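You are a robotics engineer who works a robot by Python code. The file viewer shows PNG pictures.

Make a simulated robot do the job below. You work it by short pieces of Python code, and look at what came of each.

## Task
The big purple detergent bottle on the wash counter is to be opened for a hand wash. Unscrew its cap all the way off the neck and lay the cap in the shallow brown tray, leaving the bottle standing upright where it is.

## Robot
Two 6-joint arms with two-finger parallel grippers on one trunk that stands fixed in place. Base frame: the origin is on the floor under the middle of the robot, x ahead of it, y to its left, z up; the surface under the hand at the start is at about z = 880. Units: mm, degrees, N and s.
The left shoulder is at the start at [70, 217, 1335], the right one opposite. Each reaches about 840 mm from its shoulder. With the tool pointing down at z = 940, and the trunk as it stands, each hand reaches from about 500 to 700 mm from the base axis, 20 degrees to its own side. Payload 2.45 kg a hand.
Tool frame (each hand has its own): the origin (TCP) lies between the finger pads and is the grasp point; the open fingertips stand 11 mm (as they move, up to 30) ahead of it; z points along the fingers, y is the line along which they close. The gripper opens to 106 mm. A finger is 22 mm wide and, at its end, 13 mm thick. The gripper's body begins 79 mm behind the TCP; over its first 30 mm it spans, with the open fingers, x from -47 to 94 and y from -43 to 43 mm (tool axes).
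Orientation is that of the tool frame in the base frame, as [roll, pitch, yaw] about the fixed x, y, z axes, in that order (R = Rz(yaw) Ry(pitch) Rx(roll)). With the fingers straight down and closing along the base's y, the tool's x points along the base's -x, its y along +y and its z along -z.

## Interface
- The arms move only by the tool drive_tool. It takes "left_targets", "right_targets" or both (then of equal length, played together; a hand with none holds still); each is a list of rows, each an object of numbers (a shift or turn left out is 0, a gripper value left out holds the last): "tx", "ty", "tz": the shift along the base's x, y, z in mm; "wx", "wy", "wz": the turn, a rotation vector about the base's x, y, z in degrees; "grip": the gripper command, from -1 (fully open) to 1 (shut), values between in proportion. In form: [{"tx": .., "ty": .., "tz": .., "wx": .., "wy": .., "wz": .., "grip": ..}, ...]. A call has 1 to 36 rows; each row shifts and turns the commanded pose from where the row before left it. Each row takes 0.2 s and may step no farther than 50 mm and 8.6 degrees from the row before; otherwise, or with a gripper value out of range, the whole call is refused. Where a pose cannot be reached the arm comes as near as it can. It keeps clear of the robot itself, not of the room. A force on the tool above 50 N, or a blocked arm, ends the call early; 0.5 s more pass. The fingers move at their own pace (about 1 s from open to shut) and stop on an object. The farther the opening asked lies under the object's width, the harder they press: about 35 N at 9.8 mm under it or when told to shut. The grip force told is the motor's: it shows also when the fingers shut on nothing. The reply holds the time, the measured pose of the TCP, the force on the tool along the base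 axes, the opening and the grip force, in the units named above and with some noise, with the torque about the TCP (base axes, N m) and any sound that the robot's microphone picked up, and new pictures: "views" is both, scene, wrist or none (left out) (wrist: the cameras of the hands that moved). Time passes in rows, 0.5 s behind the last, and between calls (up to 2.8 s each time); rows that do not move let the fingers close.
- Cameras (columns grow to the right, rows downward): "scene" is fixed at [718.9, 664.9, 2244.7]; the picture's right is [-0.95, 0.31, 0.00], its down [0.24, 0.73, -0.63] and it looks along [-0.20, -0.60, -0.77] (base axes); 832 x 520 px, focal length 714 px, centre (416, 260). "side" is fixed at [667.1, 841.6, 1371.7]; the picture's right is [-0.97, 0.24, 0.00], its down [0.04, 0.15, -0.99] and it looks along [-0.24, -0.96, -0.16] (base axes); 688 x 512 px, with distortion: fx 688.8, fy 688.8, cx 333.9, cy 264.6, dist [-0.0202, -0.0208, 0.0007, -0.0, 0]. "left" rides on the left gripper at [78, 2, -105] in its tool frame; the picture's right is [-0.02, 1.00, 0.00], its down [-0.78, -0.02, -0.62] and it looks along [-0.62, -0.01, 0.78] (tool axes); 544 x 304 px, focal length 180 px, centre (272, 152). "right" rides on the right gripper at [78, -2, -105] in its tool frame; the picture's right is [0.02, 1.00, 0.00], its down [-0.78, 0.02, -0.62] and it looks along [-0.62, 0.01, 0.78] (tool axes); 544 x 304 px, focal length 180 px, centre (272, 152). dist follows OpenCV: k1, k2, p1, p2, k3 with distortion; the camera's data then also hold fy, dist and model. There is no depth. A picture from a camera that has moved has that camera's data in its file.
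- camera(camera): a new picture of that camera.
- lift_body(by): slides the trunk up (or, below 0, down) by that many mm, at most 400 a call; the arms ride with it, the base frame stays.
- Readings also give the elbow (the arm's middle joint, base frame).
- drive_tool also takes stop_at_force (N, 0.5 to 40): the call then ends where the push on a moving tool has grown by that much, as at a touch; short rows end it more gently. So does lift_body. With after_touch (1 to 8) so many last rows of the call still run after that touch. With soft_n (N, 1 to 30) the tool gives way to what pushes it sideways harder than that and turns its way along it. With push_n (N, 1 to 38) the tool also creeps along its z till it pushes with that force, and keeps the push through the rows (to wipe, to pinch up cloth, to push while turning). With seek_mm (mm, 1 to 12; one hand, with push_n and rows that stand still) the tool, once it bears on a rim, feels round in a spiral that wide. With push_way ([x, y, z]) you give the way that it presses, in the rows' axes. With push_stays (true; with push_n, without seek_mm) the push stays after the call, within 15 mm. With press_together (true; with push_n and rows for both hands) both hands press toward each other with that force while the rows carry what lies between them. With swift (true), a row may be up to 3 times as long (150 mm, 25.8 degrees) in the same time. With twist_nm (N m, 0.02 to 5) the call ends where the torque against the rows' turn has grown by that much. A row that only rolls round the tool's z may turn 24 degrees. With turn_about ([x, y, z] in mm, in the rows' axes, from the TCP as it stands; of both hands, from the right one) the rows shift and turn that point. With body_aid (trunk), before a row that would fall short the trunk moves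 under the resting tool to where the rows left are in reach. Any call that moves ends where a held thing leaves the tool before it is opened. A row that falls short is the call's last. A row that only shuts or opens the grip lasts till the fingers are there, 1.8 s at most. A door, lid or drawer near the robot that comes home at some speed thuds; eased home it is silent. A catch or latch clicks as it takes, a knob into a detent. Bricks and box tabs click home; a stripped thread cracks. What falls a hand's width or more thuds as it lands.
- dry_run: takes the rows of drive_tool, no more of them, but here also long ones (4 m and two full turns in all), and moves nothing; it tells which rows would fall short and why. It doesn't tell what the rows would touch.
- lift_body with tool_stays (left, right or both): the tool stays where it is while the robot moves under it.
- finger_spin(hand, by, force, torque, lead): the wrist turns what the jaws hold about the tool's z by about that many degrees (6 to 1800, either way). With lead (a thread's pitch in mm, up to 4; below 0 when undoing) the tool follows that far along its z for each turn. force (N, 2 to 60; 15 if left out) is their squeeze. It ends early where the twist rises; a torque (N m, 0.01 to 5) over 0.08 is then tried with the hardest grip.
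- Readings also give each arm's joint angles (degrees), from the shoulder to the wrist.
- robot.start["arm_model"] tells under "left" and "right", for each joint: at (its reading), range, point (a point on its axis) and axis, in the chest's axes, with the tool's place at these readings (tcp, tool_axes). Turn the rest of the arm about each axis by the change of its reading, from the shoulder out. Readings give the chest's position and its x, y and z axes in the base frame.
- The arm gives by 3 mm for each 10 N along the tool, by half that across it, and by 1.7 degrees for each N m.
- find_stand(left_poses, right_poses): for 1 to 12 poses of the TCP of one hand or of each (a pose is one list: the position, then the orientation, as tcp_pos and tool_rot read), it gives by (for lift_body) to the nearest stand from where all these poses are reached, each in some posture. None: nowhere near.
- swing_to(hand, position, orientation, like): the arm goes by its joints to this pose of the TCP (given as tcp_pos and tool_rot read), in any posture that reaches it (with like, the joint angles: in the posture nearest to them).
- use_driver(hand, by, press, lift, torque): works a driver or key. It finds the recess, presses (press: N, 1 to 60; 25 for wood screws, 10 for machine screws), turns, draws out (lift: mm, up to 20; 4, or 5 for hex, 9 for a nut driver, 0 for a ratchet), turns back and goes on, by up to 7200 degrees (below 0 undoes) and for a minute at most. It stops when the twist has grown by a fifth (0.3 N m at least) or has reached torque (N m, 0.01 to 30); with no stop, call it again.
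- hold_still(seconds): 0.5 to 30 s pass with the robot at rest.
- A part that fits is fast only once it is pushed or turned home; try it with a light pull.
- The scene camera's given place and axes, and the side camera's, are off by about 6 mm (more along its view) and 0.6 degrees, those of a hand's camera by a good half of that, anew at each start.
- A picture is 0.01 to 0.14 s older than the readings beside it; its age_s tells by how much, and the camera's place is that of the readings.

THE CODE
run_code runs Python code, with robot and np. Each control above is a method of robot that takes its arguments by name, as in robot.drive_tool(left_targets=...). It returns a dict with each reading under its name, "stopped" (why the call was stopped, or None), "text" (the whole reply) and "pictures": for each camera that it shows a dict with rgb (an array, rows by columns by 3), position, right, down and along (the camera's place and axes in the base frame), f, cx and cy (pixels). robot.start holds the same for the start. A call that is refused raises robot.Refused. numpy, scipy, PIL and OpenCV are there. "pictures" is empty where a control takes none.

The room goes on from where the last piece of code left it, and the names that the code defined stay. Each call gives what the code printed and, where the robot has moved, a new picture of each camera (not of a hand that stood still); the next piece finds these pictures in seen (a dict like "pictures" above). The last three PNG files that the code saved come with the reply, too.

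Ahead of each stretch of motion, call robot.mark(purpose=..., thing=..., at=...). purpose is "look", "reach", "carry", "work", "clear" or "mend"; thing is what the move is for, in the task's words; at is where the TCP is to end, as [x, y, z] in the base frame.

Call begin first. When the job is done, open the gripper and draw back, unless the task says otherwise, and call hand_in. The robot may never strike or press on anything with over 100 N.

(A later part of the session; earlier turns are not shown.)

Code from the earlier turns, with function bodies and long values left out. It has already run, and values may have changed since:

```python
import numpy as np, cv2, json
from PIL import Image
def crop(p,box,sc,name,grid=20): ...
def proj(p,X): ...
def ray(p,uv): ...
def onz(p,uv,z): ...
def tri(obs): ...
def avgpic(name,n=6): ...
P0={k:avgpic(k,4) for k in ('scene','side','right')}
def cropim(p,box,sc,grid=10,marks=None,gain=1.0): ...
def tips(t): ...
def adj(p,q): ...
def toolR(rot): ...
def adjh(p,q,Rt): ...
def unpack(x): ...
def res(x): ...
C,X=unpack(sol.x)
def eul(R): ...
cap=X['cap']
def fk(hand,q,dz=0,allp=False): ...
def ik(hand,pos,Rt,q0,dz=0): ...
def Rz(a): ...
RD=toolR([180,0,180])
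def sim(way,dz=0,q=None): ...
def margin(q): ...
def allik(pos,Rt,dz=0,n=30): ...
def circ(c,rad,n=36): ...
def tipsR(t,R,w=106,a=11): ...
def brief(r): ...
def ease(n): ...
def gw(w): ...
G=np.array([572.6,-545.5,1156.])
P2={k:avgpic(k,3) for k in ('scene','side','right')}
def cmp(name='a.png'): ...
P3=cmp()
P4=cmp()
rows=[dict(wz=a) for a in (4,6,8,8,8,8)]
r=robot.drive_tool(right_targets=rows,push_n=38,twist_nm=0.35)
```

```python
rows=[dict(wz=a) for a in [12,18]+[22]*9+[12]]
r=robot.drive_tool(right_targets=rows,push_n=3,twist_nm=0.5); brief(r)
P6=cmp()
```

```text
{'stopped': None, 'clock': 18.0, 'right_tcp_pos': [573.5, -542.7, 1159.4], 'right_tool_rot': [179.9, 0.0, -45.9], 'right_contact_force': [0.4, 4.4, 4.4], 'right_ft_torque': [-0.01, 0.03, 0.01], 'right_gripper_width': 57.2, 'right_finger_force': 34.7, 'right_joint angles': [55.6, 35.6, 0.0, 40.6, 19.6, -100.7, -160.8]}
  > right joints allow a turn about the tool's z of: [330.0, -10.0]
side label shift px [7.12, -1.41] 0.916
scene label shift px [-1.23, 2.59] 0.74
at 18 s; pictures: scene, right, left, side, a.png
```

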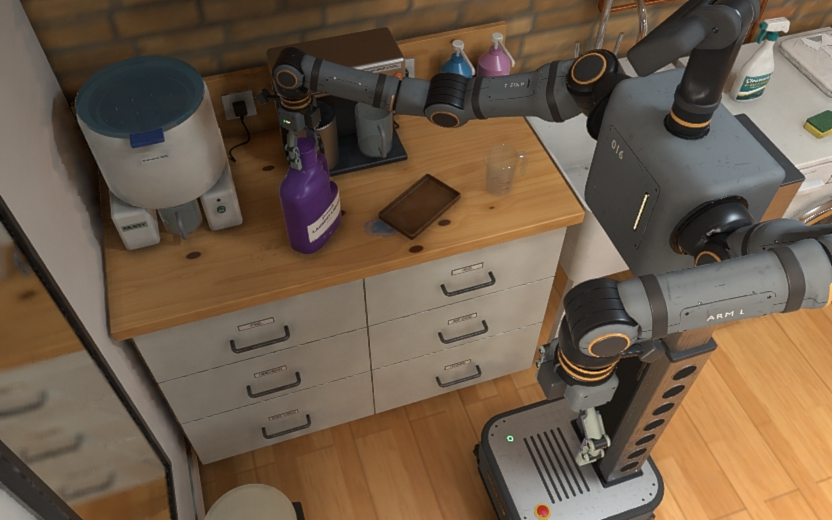

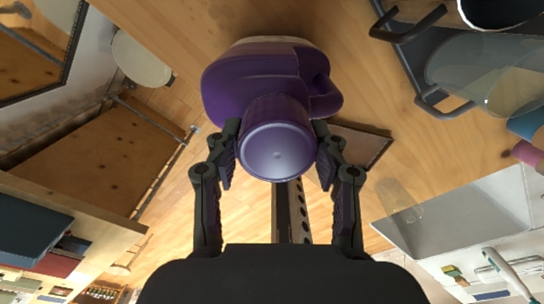

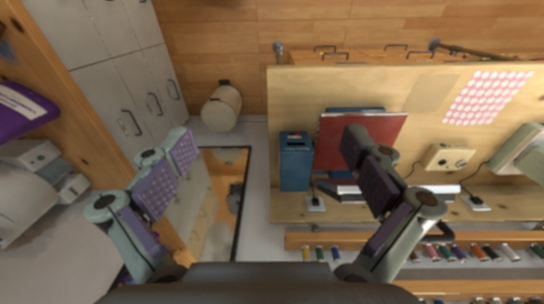

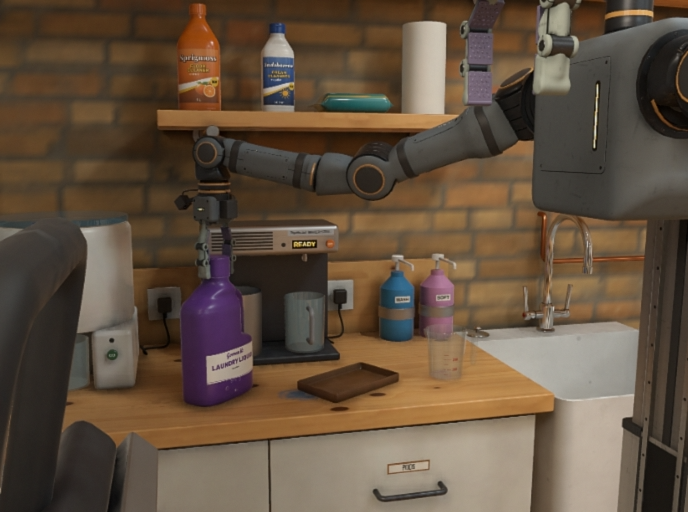

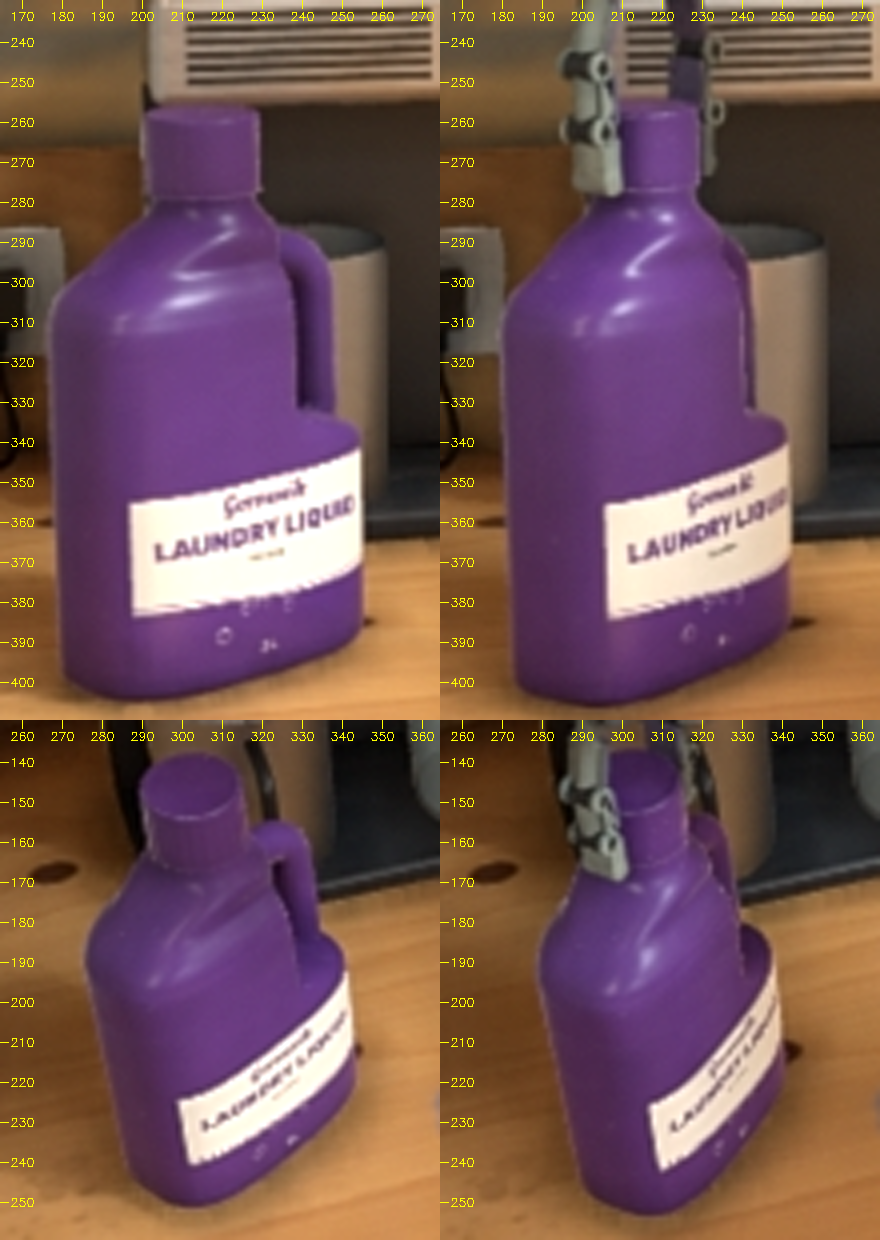

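```python
robot.mark(purpose="work",thing="cap of the purple detergent bottle",at=[573.5,-541,1166])
r=robot.drive_tool(right_targets=[dict(tx=.3,ty=3,tz=1)]); brief(r)
r=robot.finger_spin(hand='right',by=-720,lead=-4,force=20); brief(r)
P7=cmp()
```

```text
{'stopped': None, 'clock': 18.7, 'right_tcp_pos': [571.8, -542.4, 1157.5], 'right_tool_rot': [179.9, 0.0, -45.8], 'right_contact_force': [1.3, 2.3, 3.5], 'right_ft_torque': [-0.05, 0.03, 0.02], 'right_gripper_width': 57.2, 'right_finger_force': 34.4, 'right_joint angles': [55.0, 35.5, 0.0, 41.6, 19.8, -101.2, -160.5]}
  > right joints allow a turn about the tool's z of: [330.0, -10.0]
{'stopped': 'it has come off its thread and is still held', 'clock': 29.3, 'right_tcp_pos': [576.0, -543.8, 1164.1], 'right_tool_rot': [179.6, 0.0, -55.9], 'right_contact_force': [0.5, -1.8, -1.2], 'right_ft_torque': [-0.03, -0.03, 0.0], 'right_gripper_width': 57.2, 'right_finger_force': 34.4, 'right_joint angles': [56.7, 35.3, 0.0, 40.4, 18.7, -101.5, -150.8]}
  > fingers rolled: -170.0
  > strokes: 2
  > stopped: it has come off its thread and is still held
side label shift px [6.95, -0.95] 0.898
scene label shift px [-1.68, 3.32] 0.734
at 29 s; pictures: scene, right, side, a.png
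```

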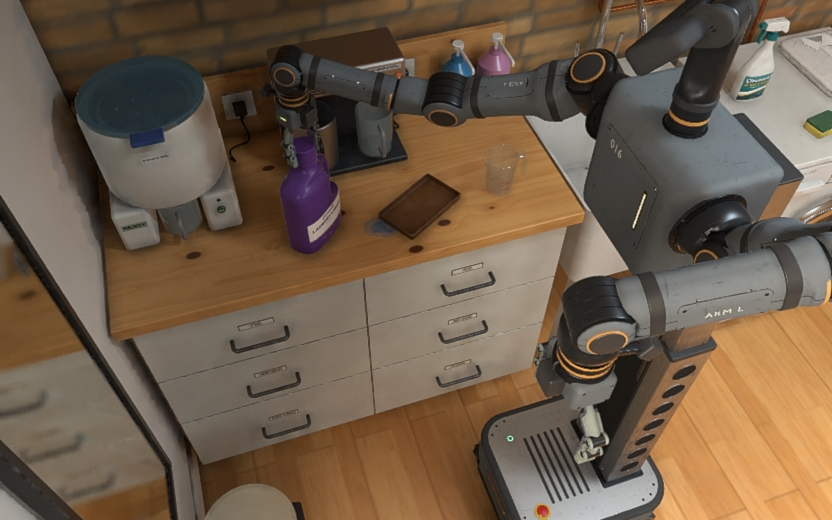

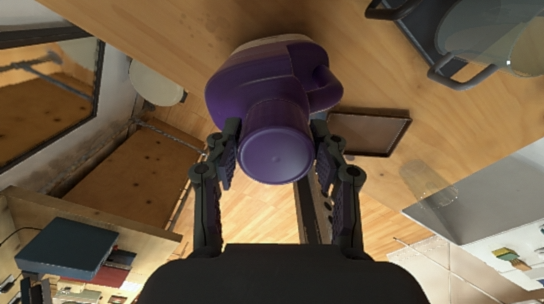

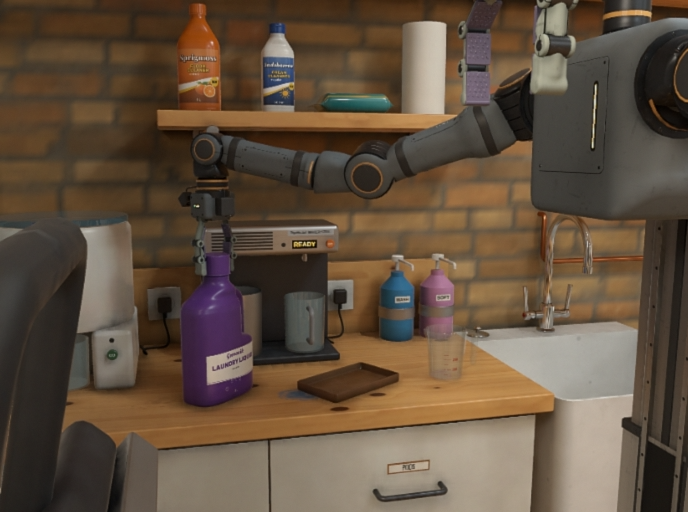

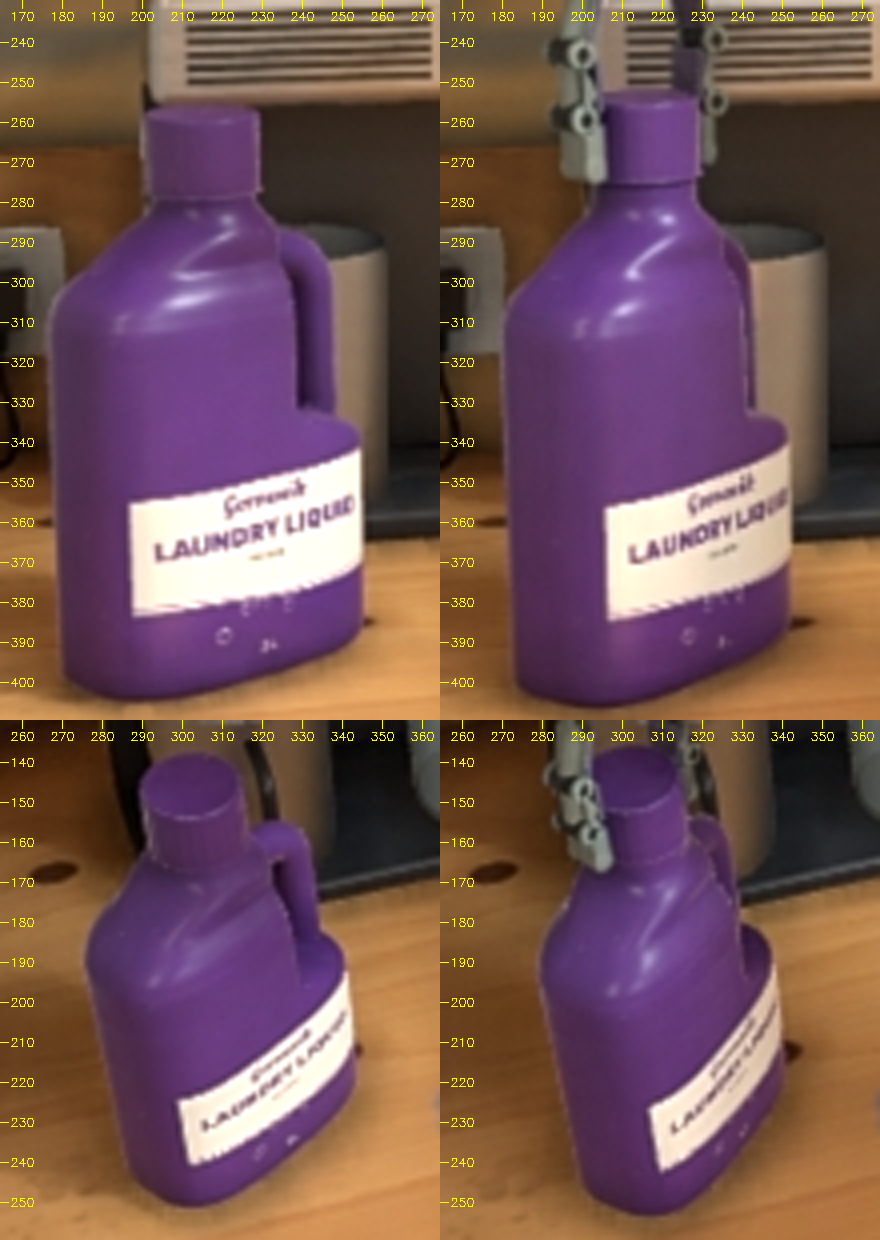

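```python
T=np.mean([X[n] for n in 'ABCD'],0)
robot.mark(purpose="carry",thing="cap to the shallow brown tray",at=[float(T[0]),float(T[1]),912])
r=robot.drive_tool(right_targets=[dict(tz=6,ty=-.5),dict(tz=10),dict(tz=14),dict(tz=14)],stop_at_force=6); brief(r)
P8=cmp()
p0=np.array(r['right_tcp_pos'])
from scipy.interpolate import CubicSpline
def path(way,n):
    way=np.array(way,float); s=np.r_[0,np.cumsum(np.linalg.norm(np.diff(way,axis=0),axis=1))]
    cs=CubicSpline(s/s[-1],way,bc_type='natural'); u=np.r_[0,np.cumsum(.65*ease(n)+.35/n)]
    return cs(u),u
W,u=path([p0,[520,-505,1201],[450,-482,1145],[385,-490,1060],[322,-522,975],[T[0]+2,T[1]+1,928]],15)
TURN=-94
q=np.array(r['right_joint angles']); y0=r['right_tool_rot'][2]-180
for p,s in zip(W,u):
    q,e=ik('right',p,Rz(y0+TURN*s)@RD,q,120); print(p,q,round(e,1))
rows=[dict(tx=d[0],ty=d[1],tz=d[2]) for d in np.diff(W,axis=0)]
print(max(np.linalg.norm(np.diff(W,axis=0),axis=1)),robot.dry_run(right_targets=rows)['text'])
```

```text
{'stopped': None, 'clock': 31.5, 'right_tcp_pos': [574.7, -544.7, 1209.5], 'right_tool_rot': [179.6, 0.0, -55.9], 'right_contact_force': [-1.1, -0.3, 0.4], 'right_ft_torque': [-0.03, 0.0, 0.01], 'right_gripper_width': 57.2, 'right_finger_force': 34.8, 'right_joint angles': [60.3, 35.9, 0.0, 42.5, 17.5, -106.9, -151.0]}
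  > right joints allow a turn about the tool's z of: [320.0, -20.0]
side label shift px [6.94, -0.95] 0.897
scene label shift px [-1.69, 3.29] 0.734
[ 574.7 -544.7 1209.5] [  62.    35.5    0.    39.6   16.4 -105.5 -151.8] 0.0
[ 564.1 -536.3 1209.1] [  56.3   36.7    0.    48.3   20.5 -109.  -146.1] 0.0
[ 548.7 -524.4 1207.9] [  49.6   38.6    0.    58.1   25.9 -112.3 -137.9] 0.0
[ 528.9 -510.4 1204.1] [  42.2   41.3    0.    68.2   32.5 -114.6 -127.3] 0.0
[ 505.2 -497.4 1193.6] [  33.7   45.1    0.    77.6   40.4 -114.6 -114.9] 0.0
[ 479.  -487.7 1174.3] [  24.    50.3    0.    85.5   48.9 -111.1 -101.5] 0.0
[ 452.3 -482.3 1147.6] [  13.1   56.6    0.    91.6   56.9 -104.   -88.5] 0.0
[ 427.3 -481.1 1117. ] [  2.2  62.9   0.   95.4  63.2 -94.7 -76.6] 0.0
[ 404.1 -484.2 1085.5] [ -8.1  68.7   0.   97.1  67.9 -84.6 -66.1] 0.0
[ 381.2 -491.4 1055.2] [-17.7  73.9   0.   97.3  71.8 -74.4 -57.1] 0.0
[ 358.9 -501.6 1027.6] [-26.4  78.2   0.   96.4  75.2 -65.1 -49.4] 0.0
[ 339.2 -512.1 1002. ] [-31.1  78.    0.   94.5  75.4 -59.9 -43.9] 0.0
[ 323.8 -520.9  978.3] [-31.3  73.6   0.   91.8  72.5 -59.2 -40.5] 0.0
[ 313.1 -527.3  957. ] [-29.7  68.3   0.   88.8  69.  -59.9 -38.4] 0.0
[ 305.7 -531.7  939.9] [-28.   64.2   0.   86.   66.2 -60.3 -37.1] 0.0
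[ 300.9 -534.6  928. ] [-26.9  61.6   0.   83.9  64.5 -60.4 -36.3] 0.0
39.42679657151018 every row is in reach
at 32 s; pictures: scene, right, side, a.png
```

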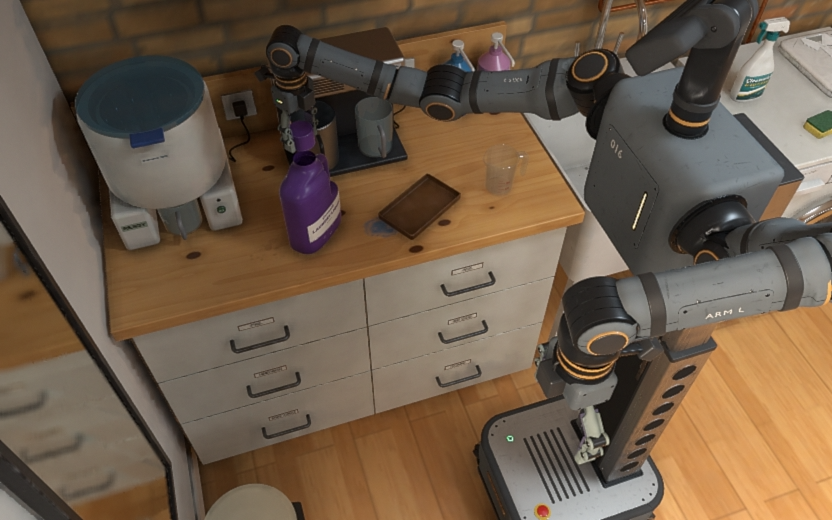

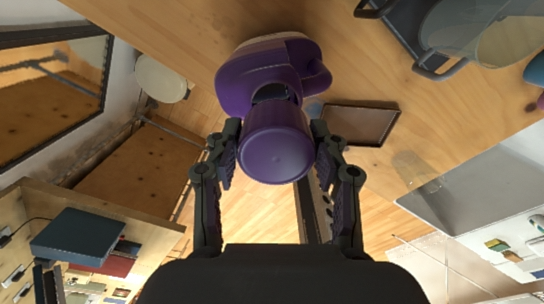

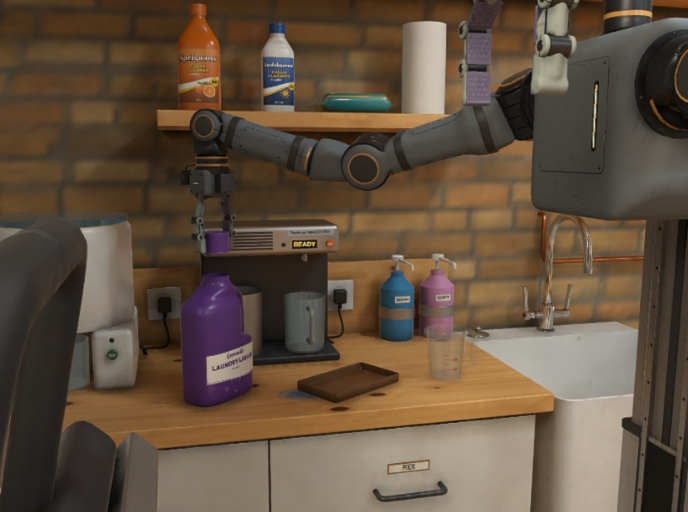

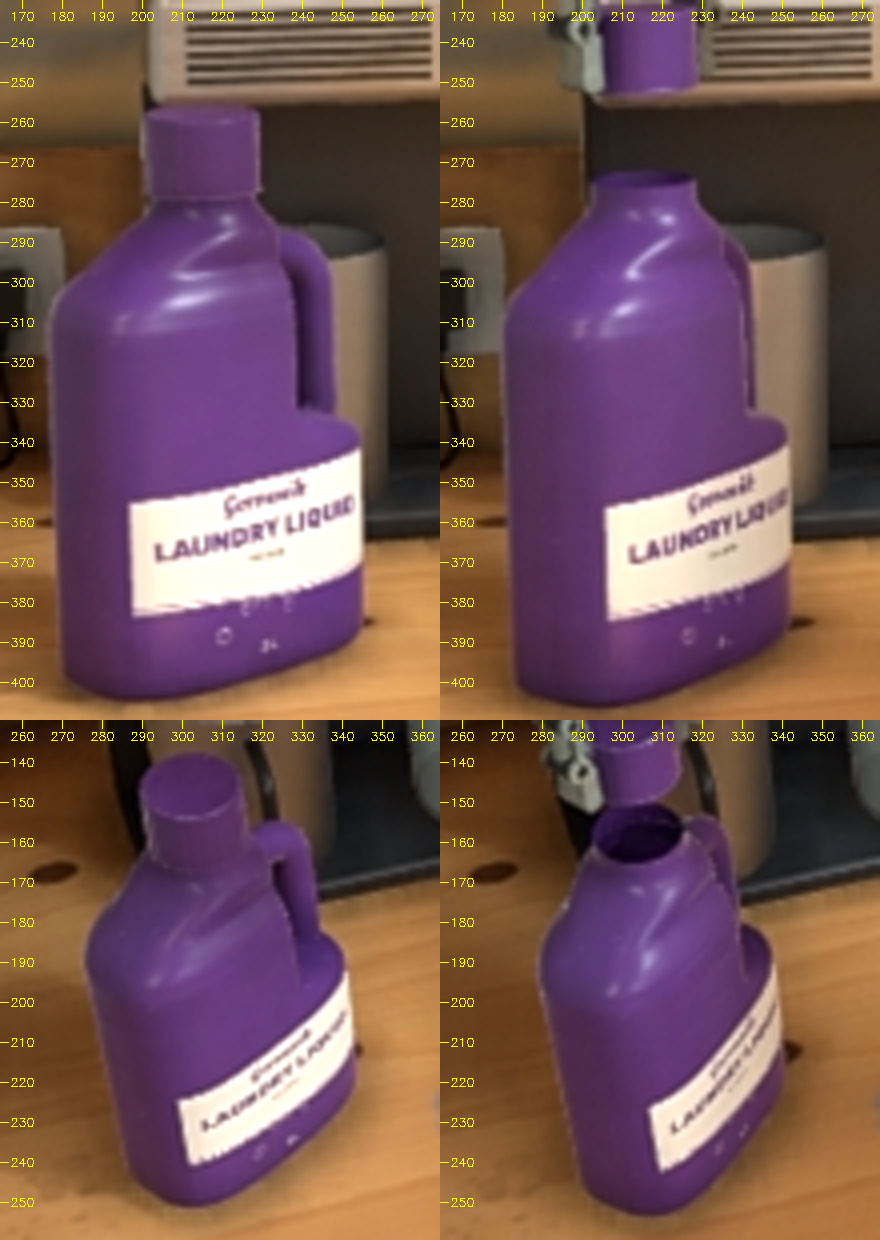

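```python
W,u=path([p0,[520,-506,1187],[450,-484,1128],[385,-491,1050],[322,-523,972],[T[0]+1,T[1]+.5,926]],13)
rows=[dict(tx=d[0],ty=d[1],tz=d[2]) for d in np.diff(W,axis=0)]
t=robot.dry_run(right_targets=rows)['text']; print(max(np.linalg.norm(np.diff(W,axis=0),axis=1)),t)
if 'every row' in t:
    r=robot.drive_tool(right_targets=rows); brief(r)
    if r['stopped'] is None and np.linalg.norm(np.array(r['right_tcp_pos'])-W[-1])<8:
        r=robot.drive_tool(right_targets=[dict(tz=-4)]*2+[dict(tz=-2.5)]*6,stop_at_force=3); brief(r)
Pn={k:avgpic(k,3) for k in ('scene','side','right')}
Image.fromarray(np.hstack([cropim(Pn['side'],(280,290,420,420),5,gain=1.6),cropim(Pn['scene'],(350,130,480,260),5,gain=1.6)])).save('a.png')
```

```text
44.76360130640015 every row is in reach
{'stopped': None, 'clock': 35.4, 'right_tcp_pos': [299.1, -533.9, 923.8], 'right_tool_rot': [179.6, 0.1, -55.9], 'right_contact_force': [0.4, -0.1, -0.8], 'right_ft_torque': [-0.04, 0.02, -0.01], 'right_gripper_width': 57.2, 'right_finger_force': 34.6, 'right_joint angles': [-27.3, 61.5, 0.0, 84.1, 64.2, -60.2, -130.0]}
  > right joints allow a turn about the tool's z of: [300.0, -40.0]
{'stopped': "stopped in row 6 (right hand): the force on the tool changed by as much as was asked; the commanded pose now lies on the row's line, as far along as the tool got", 'clock': 37.2, 'right_tcp_pos': [301.1, -534.2, 913.8], 'right_tool_rot': [179.6, 0.2, -55.9], 'right_contact_force': [-0.3, 0.4, 0.6], 'right_ft_torque': [0.09, 0.04, 0.06], 'right_gripper_width': 57.2, 'right_finger_force': 34.3, 'right_joint angles': [-24.7, 58.0, 0.0, 81.7, 61.5, -61.3, -132.1]}
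  > right joints allow a turn about the tool's z of: [300.0, -40.0]
  > stopped in row 6 (right hand): the force on the tool changed by as much as was asked; the commanded pose now lies on the row's line, as far along as the tool got
at 37 s; pictures: scene, right, side, a.png
```

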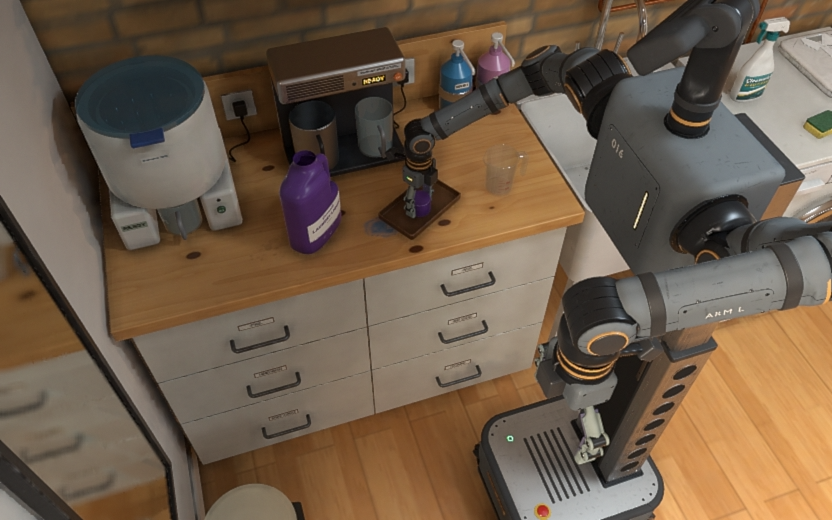

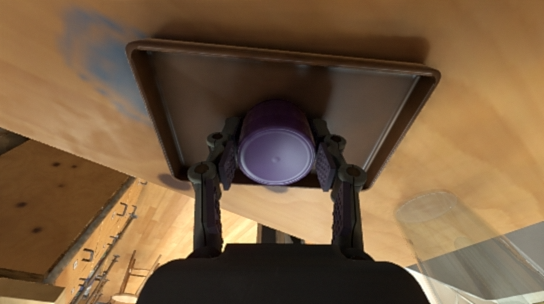

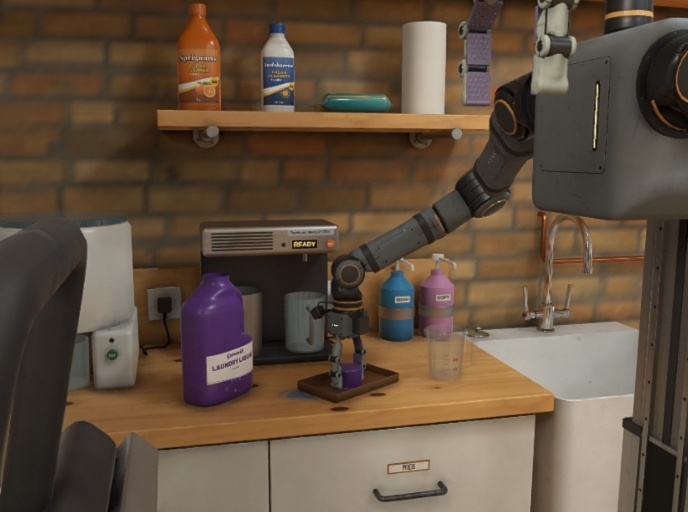

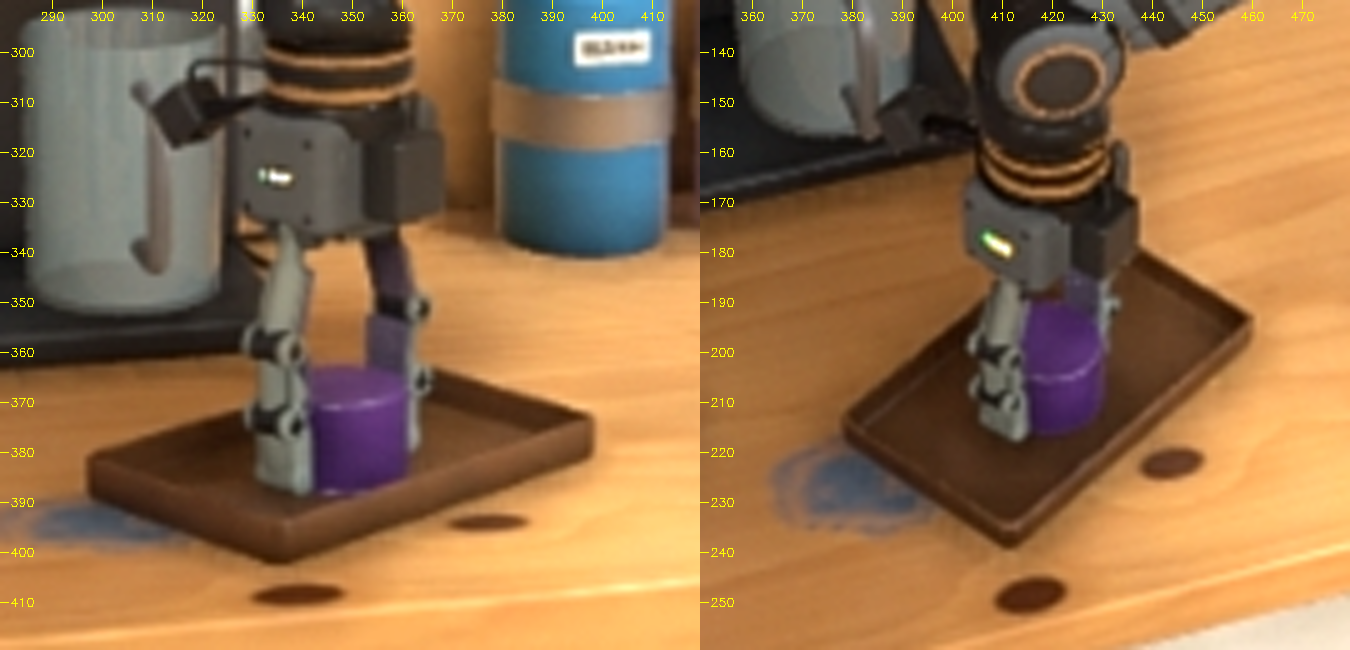

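```python
p0=np.array(r['right_tcp_pos']); E=[365,-450,1075]
W,u=path([p0,p0+[1,1,25],p0+[6,7,55],[335,-495,1025],E],8)
rows=[dict(grip=gw(88))]+[dict(tx=d[0],ty=d[1],tz=d[2],grip=-1) for d in np.diff(W,axis=0)]
t=robot.dry_run(right_targets=rows)['text']; print(t); print(W)
if 'every row' in t:
    robot.mark(purpose="clear",thing="cap in the shallow brown tray",at=E)
    r=robot.drive_tool(right_targets=rows); brief(r)
Pn={k:avgpic(k,3) for k in ('scene','side','right')}
Image.fromarray(np.vstack([cropim(P0['scene'],(250,110,550,270),4,gain=1.3),cropim(Pn['scene'],(250,110,550,270),4,gain=1.3)])).save('a.png')
Image.fromarray(cropim(Pn['side'],(160,230,480,430),4,gain=1.4)).save('b.png')
```

```text
right hand would fall short: row 5, 6, 7, 8 (row 5: the arm can't take that pose from this posture; short by 33.0 mm and 0.0 degrees; the last pose is in reach with the trunk moved by -350.0 mm; with body_aid the robot looks for a place from which the rows are in reach)
[[ 301.1 -534.2  913.8]
 [ 301.5 -533.9  927.5]
 [ 303.3 -531.7  950.2]
 [ 310.1 -523.8  978.1]
 [ 323.2 -509.3 1005.6]
 [ 338.1 -490.9 1030.1]
 [ 350.6 -472.9 1050.6]
 [ 359.6 -458.7 1065.9]
 [ 365.  -450.  1075. ]]
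at 37 s; pictures: scene, side, a.png, b.png
```

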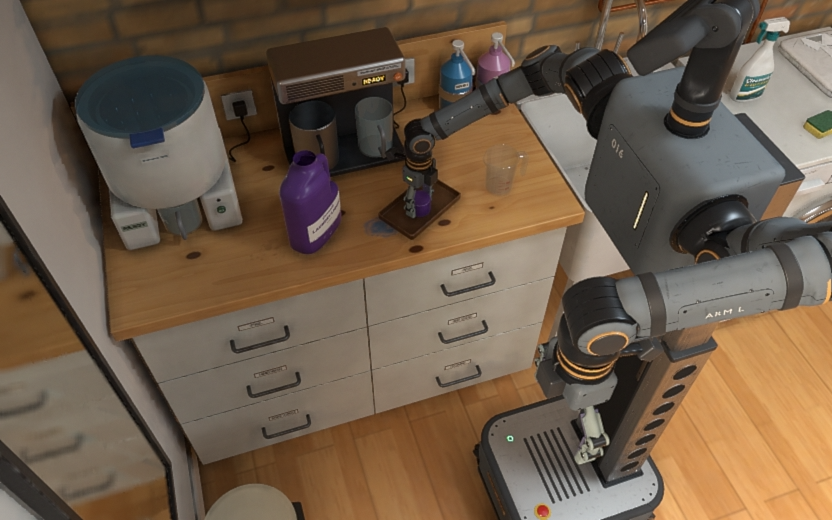

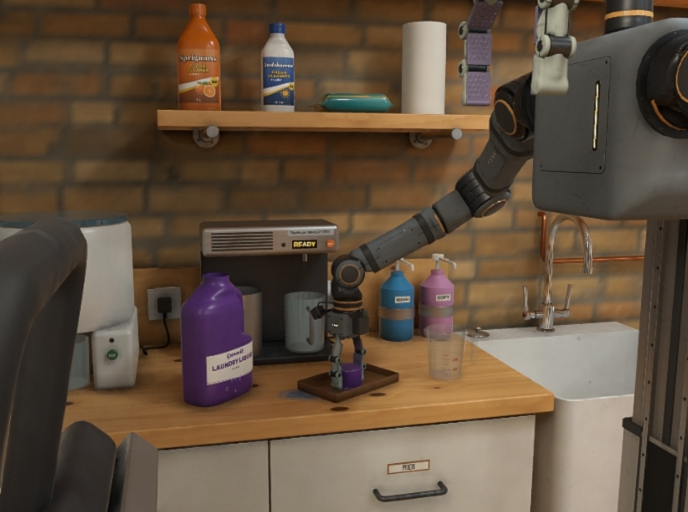

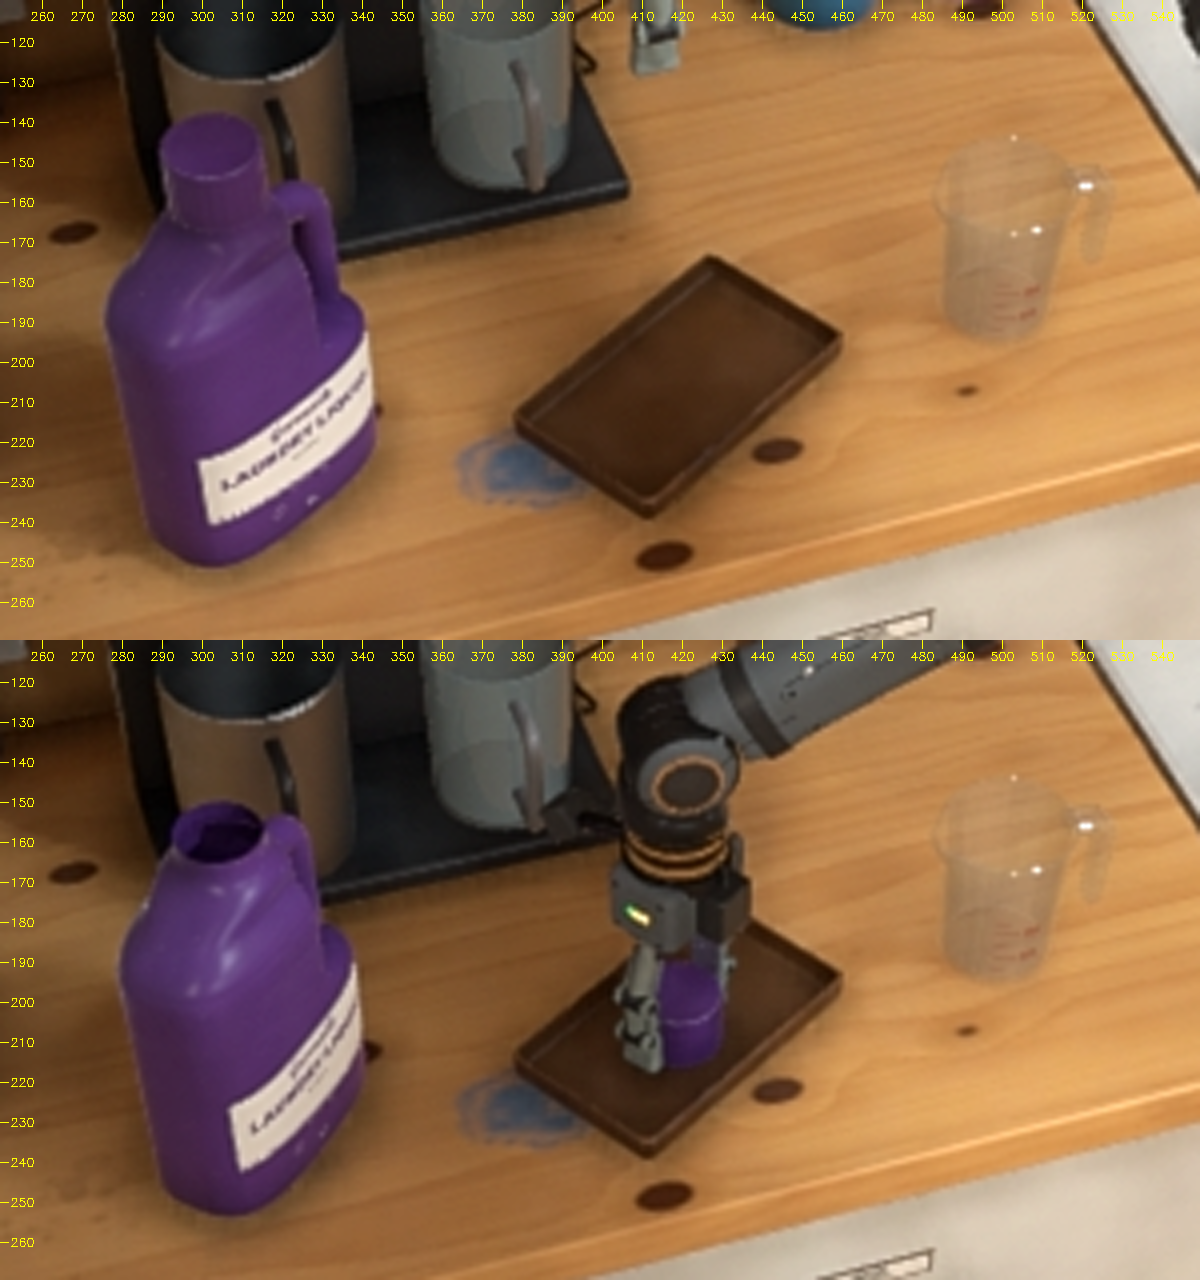

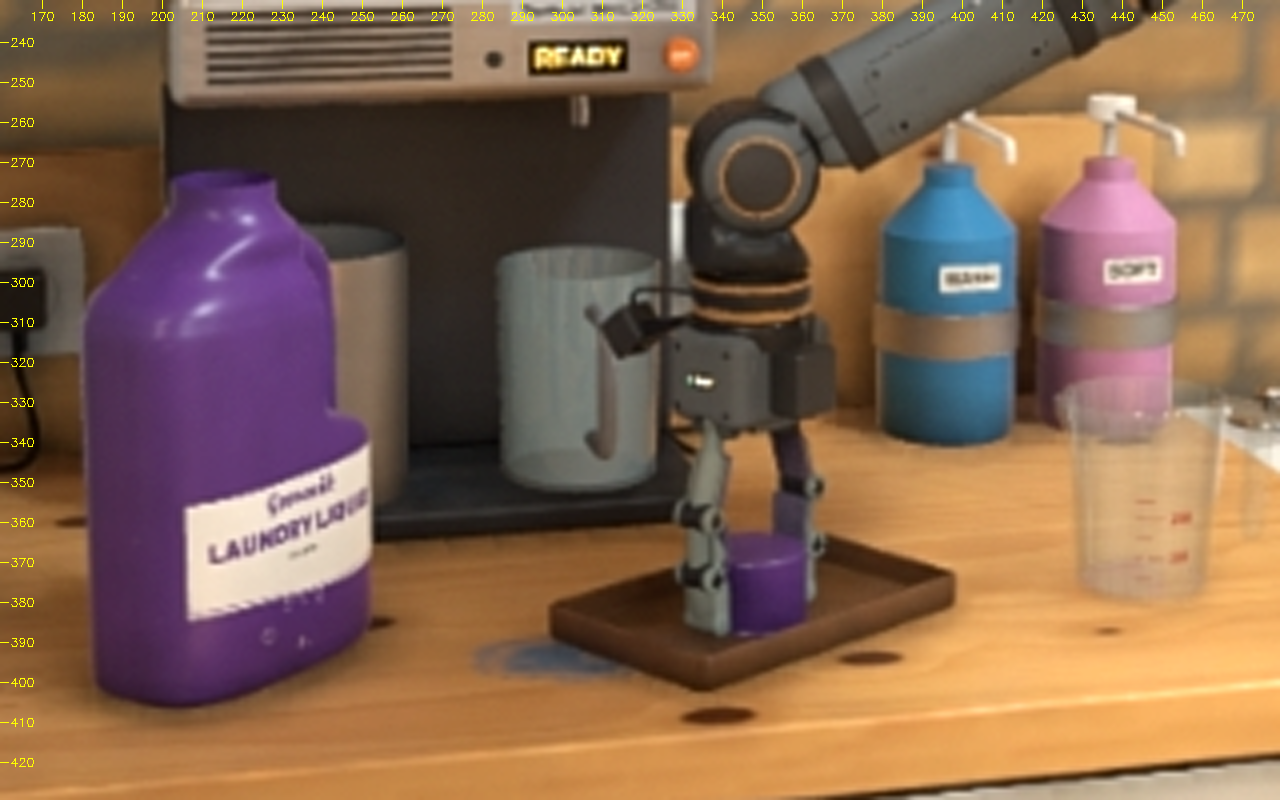

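```python
E=[385,-430,1060]
W,u=path([p0,p0+[1,1,22],p0+[8,9,48],[345,-483,1010],E],8)
q=np.array(r['right_joint angles'])
for p in W:
    q,e=ik('right',p,Rz(y0)@RD,q,120); print(p,q,round(e,1))
rows=[dict(grip=gw(88))]+[dict(tx=d[0],ty=d[1],tz=d[2],grip=-1) for d in np.diff(W,axis=0)]
t=robot.dry_run(right_targets=rows)['text']; print(t)
if 'every row' in t:
    robot.mark(purpose="clear",thing="cap in the shallow brown tray",at=E)
    r=robot.drive_tool(right_targets=rows); brief(r)
    Pn={k:avgpic(k,3) for k in ('scene','side','right')}
    Image.fromarray(np.vstack([cropim(P0['scene'],(250,110,550,270),4,gain=1.3),cropim(Pn['scene'],(250,110,550,270),4,gain=1.3)])).save('a.png')
    Image.fromarray(cropim(Pn['side'],(160,230,480,430),4,gain=1.4)).save('b.png')
# bottle's turn and shift, from the label's corner and the neck
l0=tri([(C['scene'],np.array((299.3,224.5))),(C['side'],np.array((197,355.3)))])[0]
l1=tri([(C['scene'],np.array((306.8,226.3))),(C['side'],np.array((205.7,356.3)))])[0]
n1=tri([(C['scene'],np.array((303.8,157.8))),(C['side'],np.array((215.5,274)))])[0]
an=lambda v:np.degrees(np.arctan2(v[1],v[0]))
print(l0,l1,n1,'turn',an(l1-n1)-an(l0-cap),'shift',(n1-cap)[:2])
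```

```text
[ 301.1 -534.2  913.8] [ -23.9   57.4    0.    81.1   61.2  -61.6 -132.6] 0.0
[ 301.4 -533.9  928. ] [ -26.7   61.4    0.    83.9   64.3  -60.5 -130.2] 0.0
[ 305.2 -529.7  950.8] [ -31.2   68.5    0.    88.4   69.4  -58.2 -125.9] 0.0
[ 316.6 -516.6  976.1] [ -35.    76.3    0.    93.3   74.1  -55.9 -120.2] 0.0
[ 334.2 -496.1  998.3] [ -33.    78.5    0.    97.5   74.   -58.8 -115.5] 0.0
[ 352.5 -473.6 1018.5] [ -26.5   74.8    0.   100.8   70.   -66.7 -112.7] 0.0
[ 367.5 -453.9 1036.9] [ -20.5   70.5    0.   103.4   66.4  -74.5 -111. ] 0.0
[ 378.5 -438.9 1051.3] [ -15.7   66.6    0.   105.1   63.5  -80.7 -110.1] 0.0
[ 385. -430. 1060.] [ -12.8   64.     0.   106.    61.7  -84.5 -109.7] 0.0
every row is in reach
{'stopped': None, 'clock': 40.2, 'right_tcp_pos': [385.7, -428.7, 1059.5], 'right_tool_rot': [179.6, 0.1, -55.9], 'right_contact_force': [-0.1, -0.5, 1.2], 'right_ft_torque': [-0.05, -0.01, 0.0], 'right_gripper_width': 106.0, 'right_finger_force': 0.0, 'right_joint angles': [-13.7, 65.1, 0.0, 106.7, 62.3, -84.0, -108.9]}
  > right joints allow a turn about the tool's z of: [280.0, -60.0]
[ 617.5 -483.   985.5] [ 601.7 -472.   985.5] [ 574.1 -540.8 1134.6] turn 13.849704400276401 shift [1.5 4.7]
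at 40 s; pictures: scene, right, side, a.png, b.png
```

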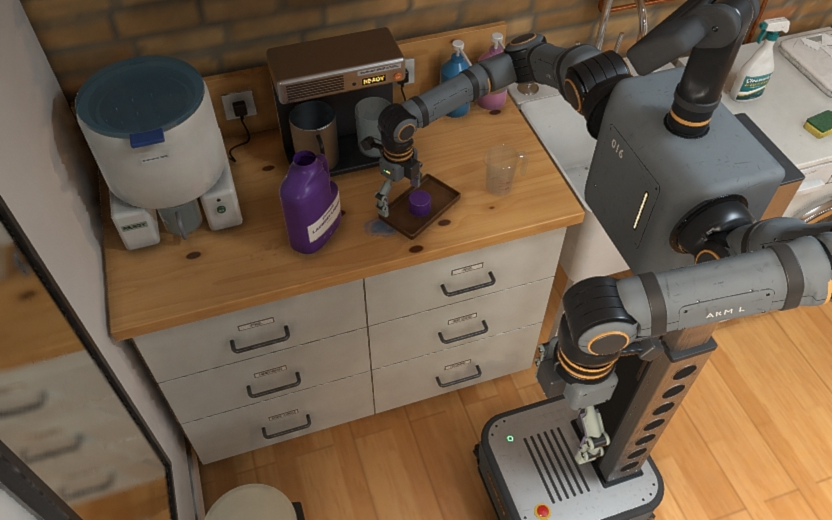

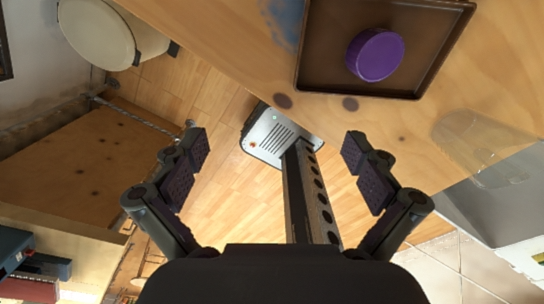

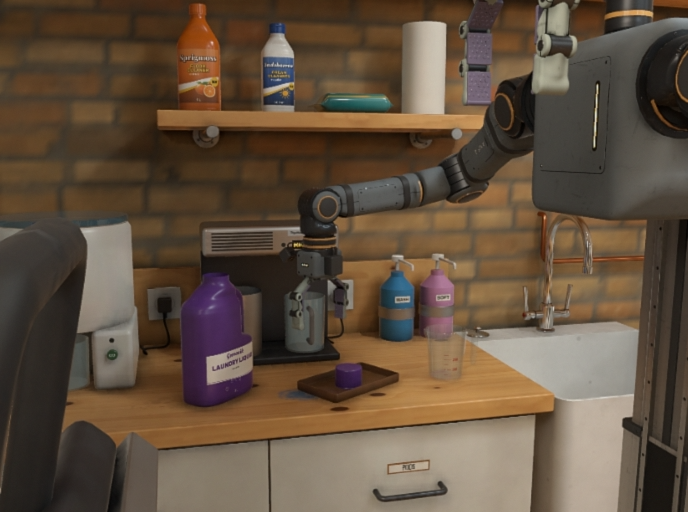

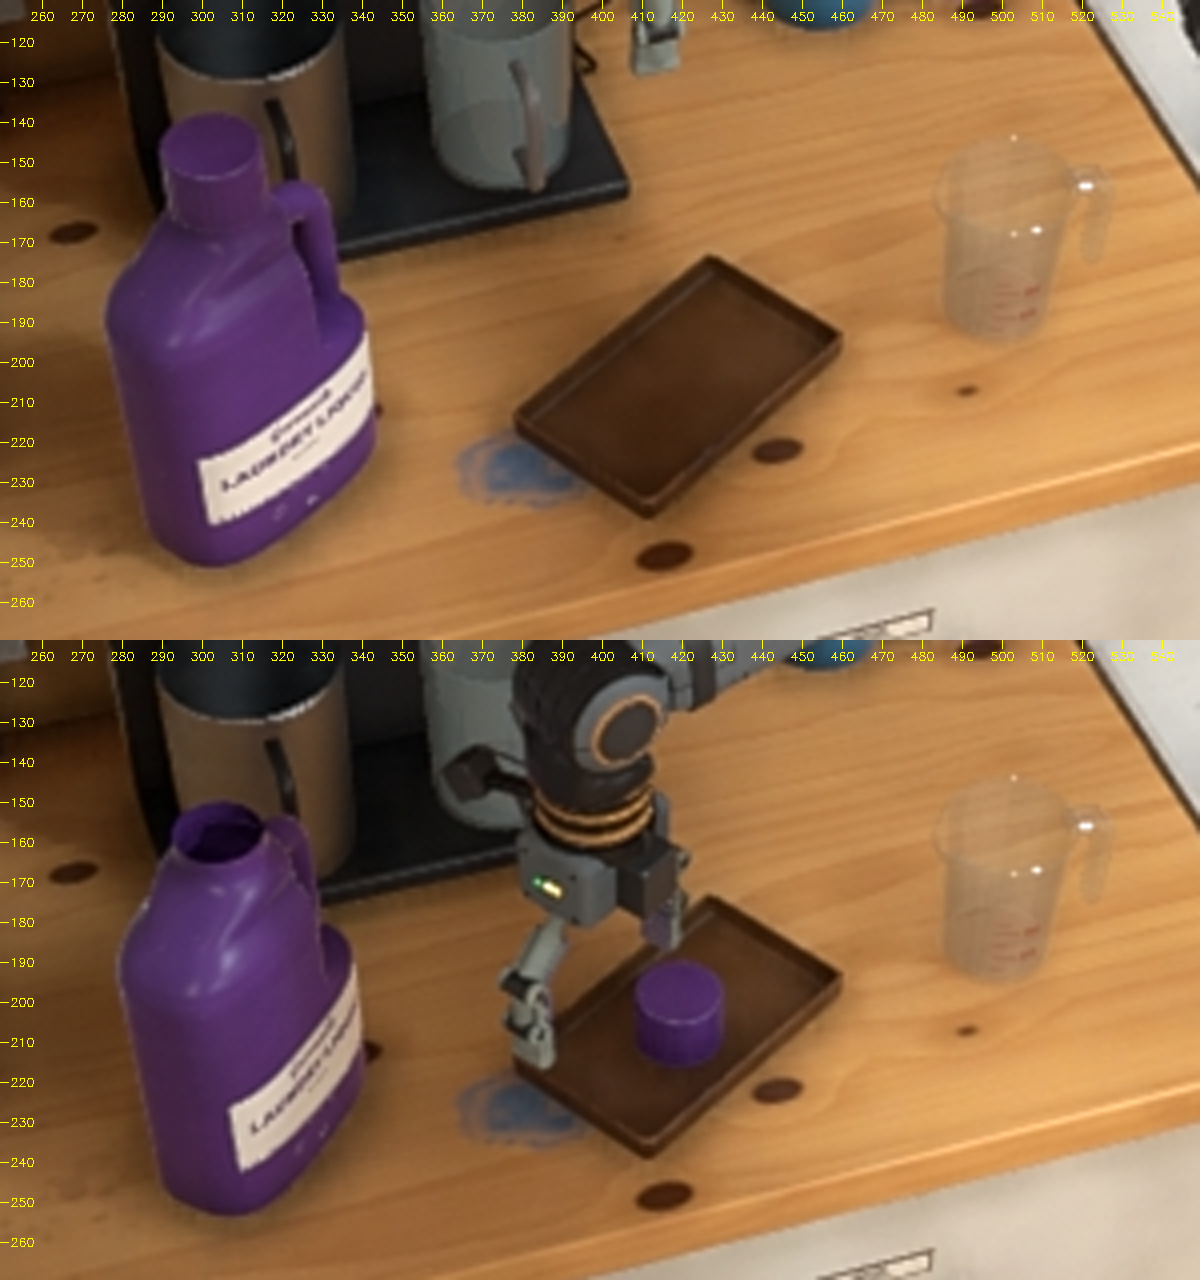

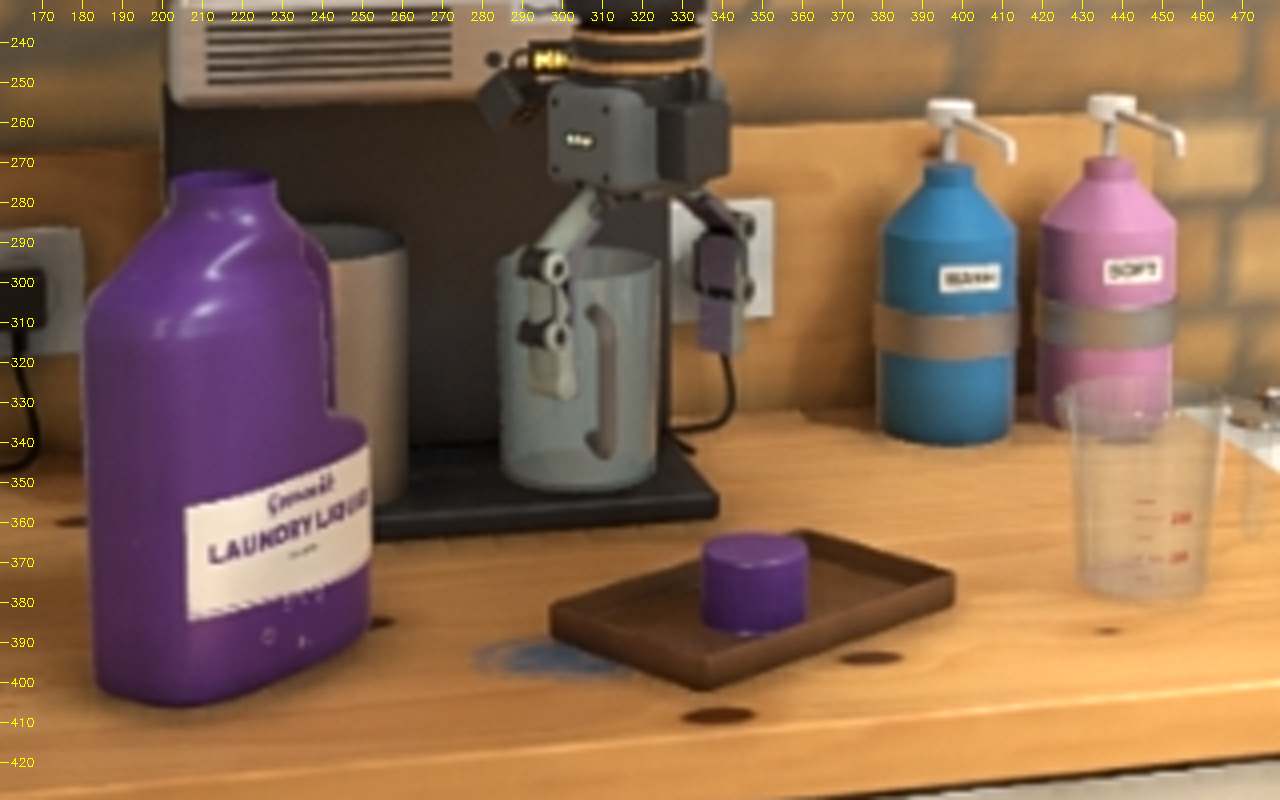

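Request:
hand_in()

```text
Handed in.
```

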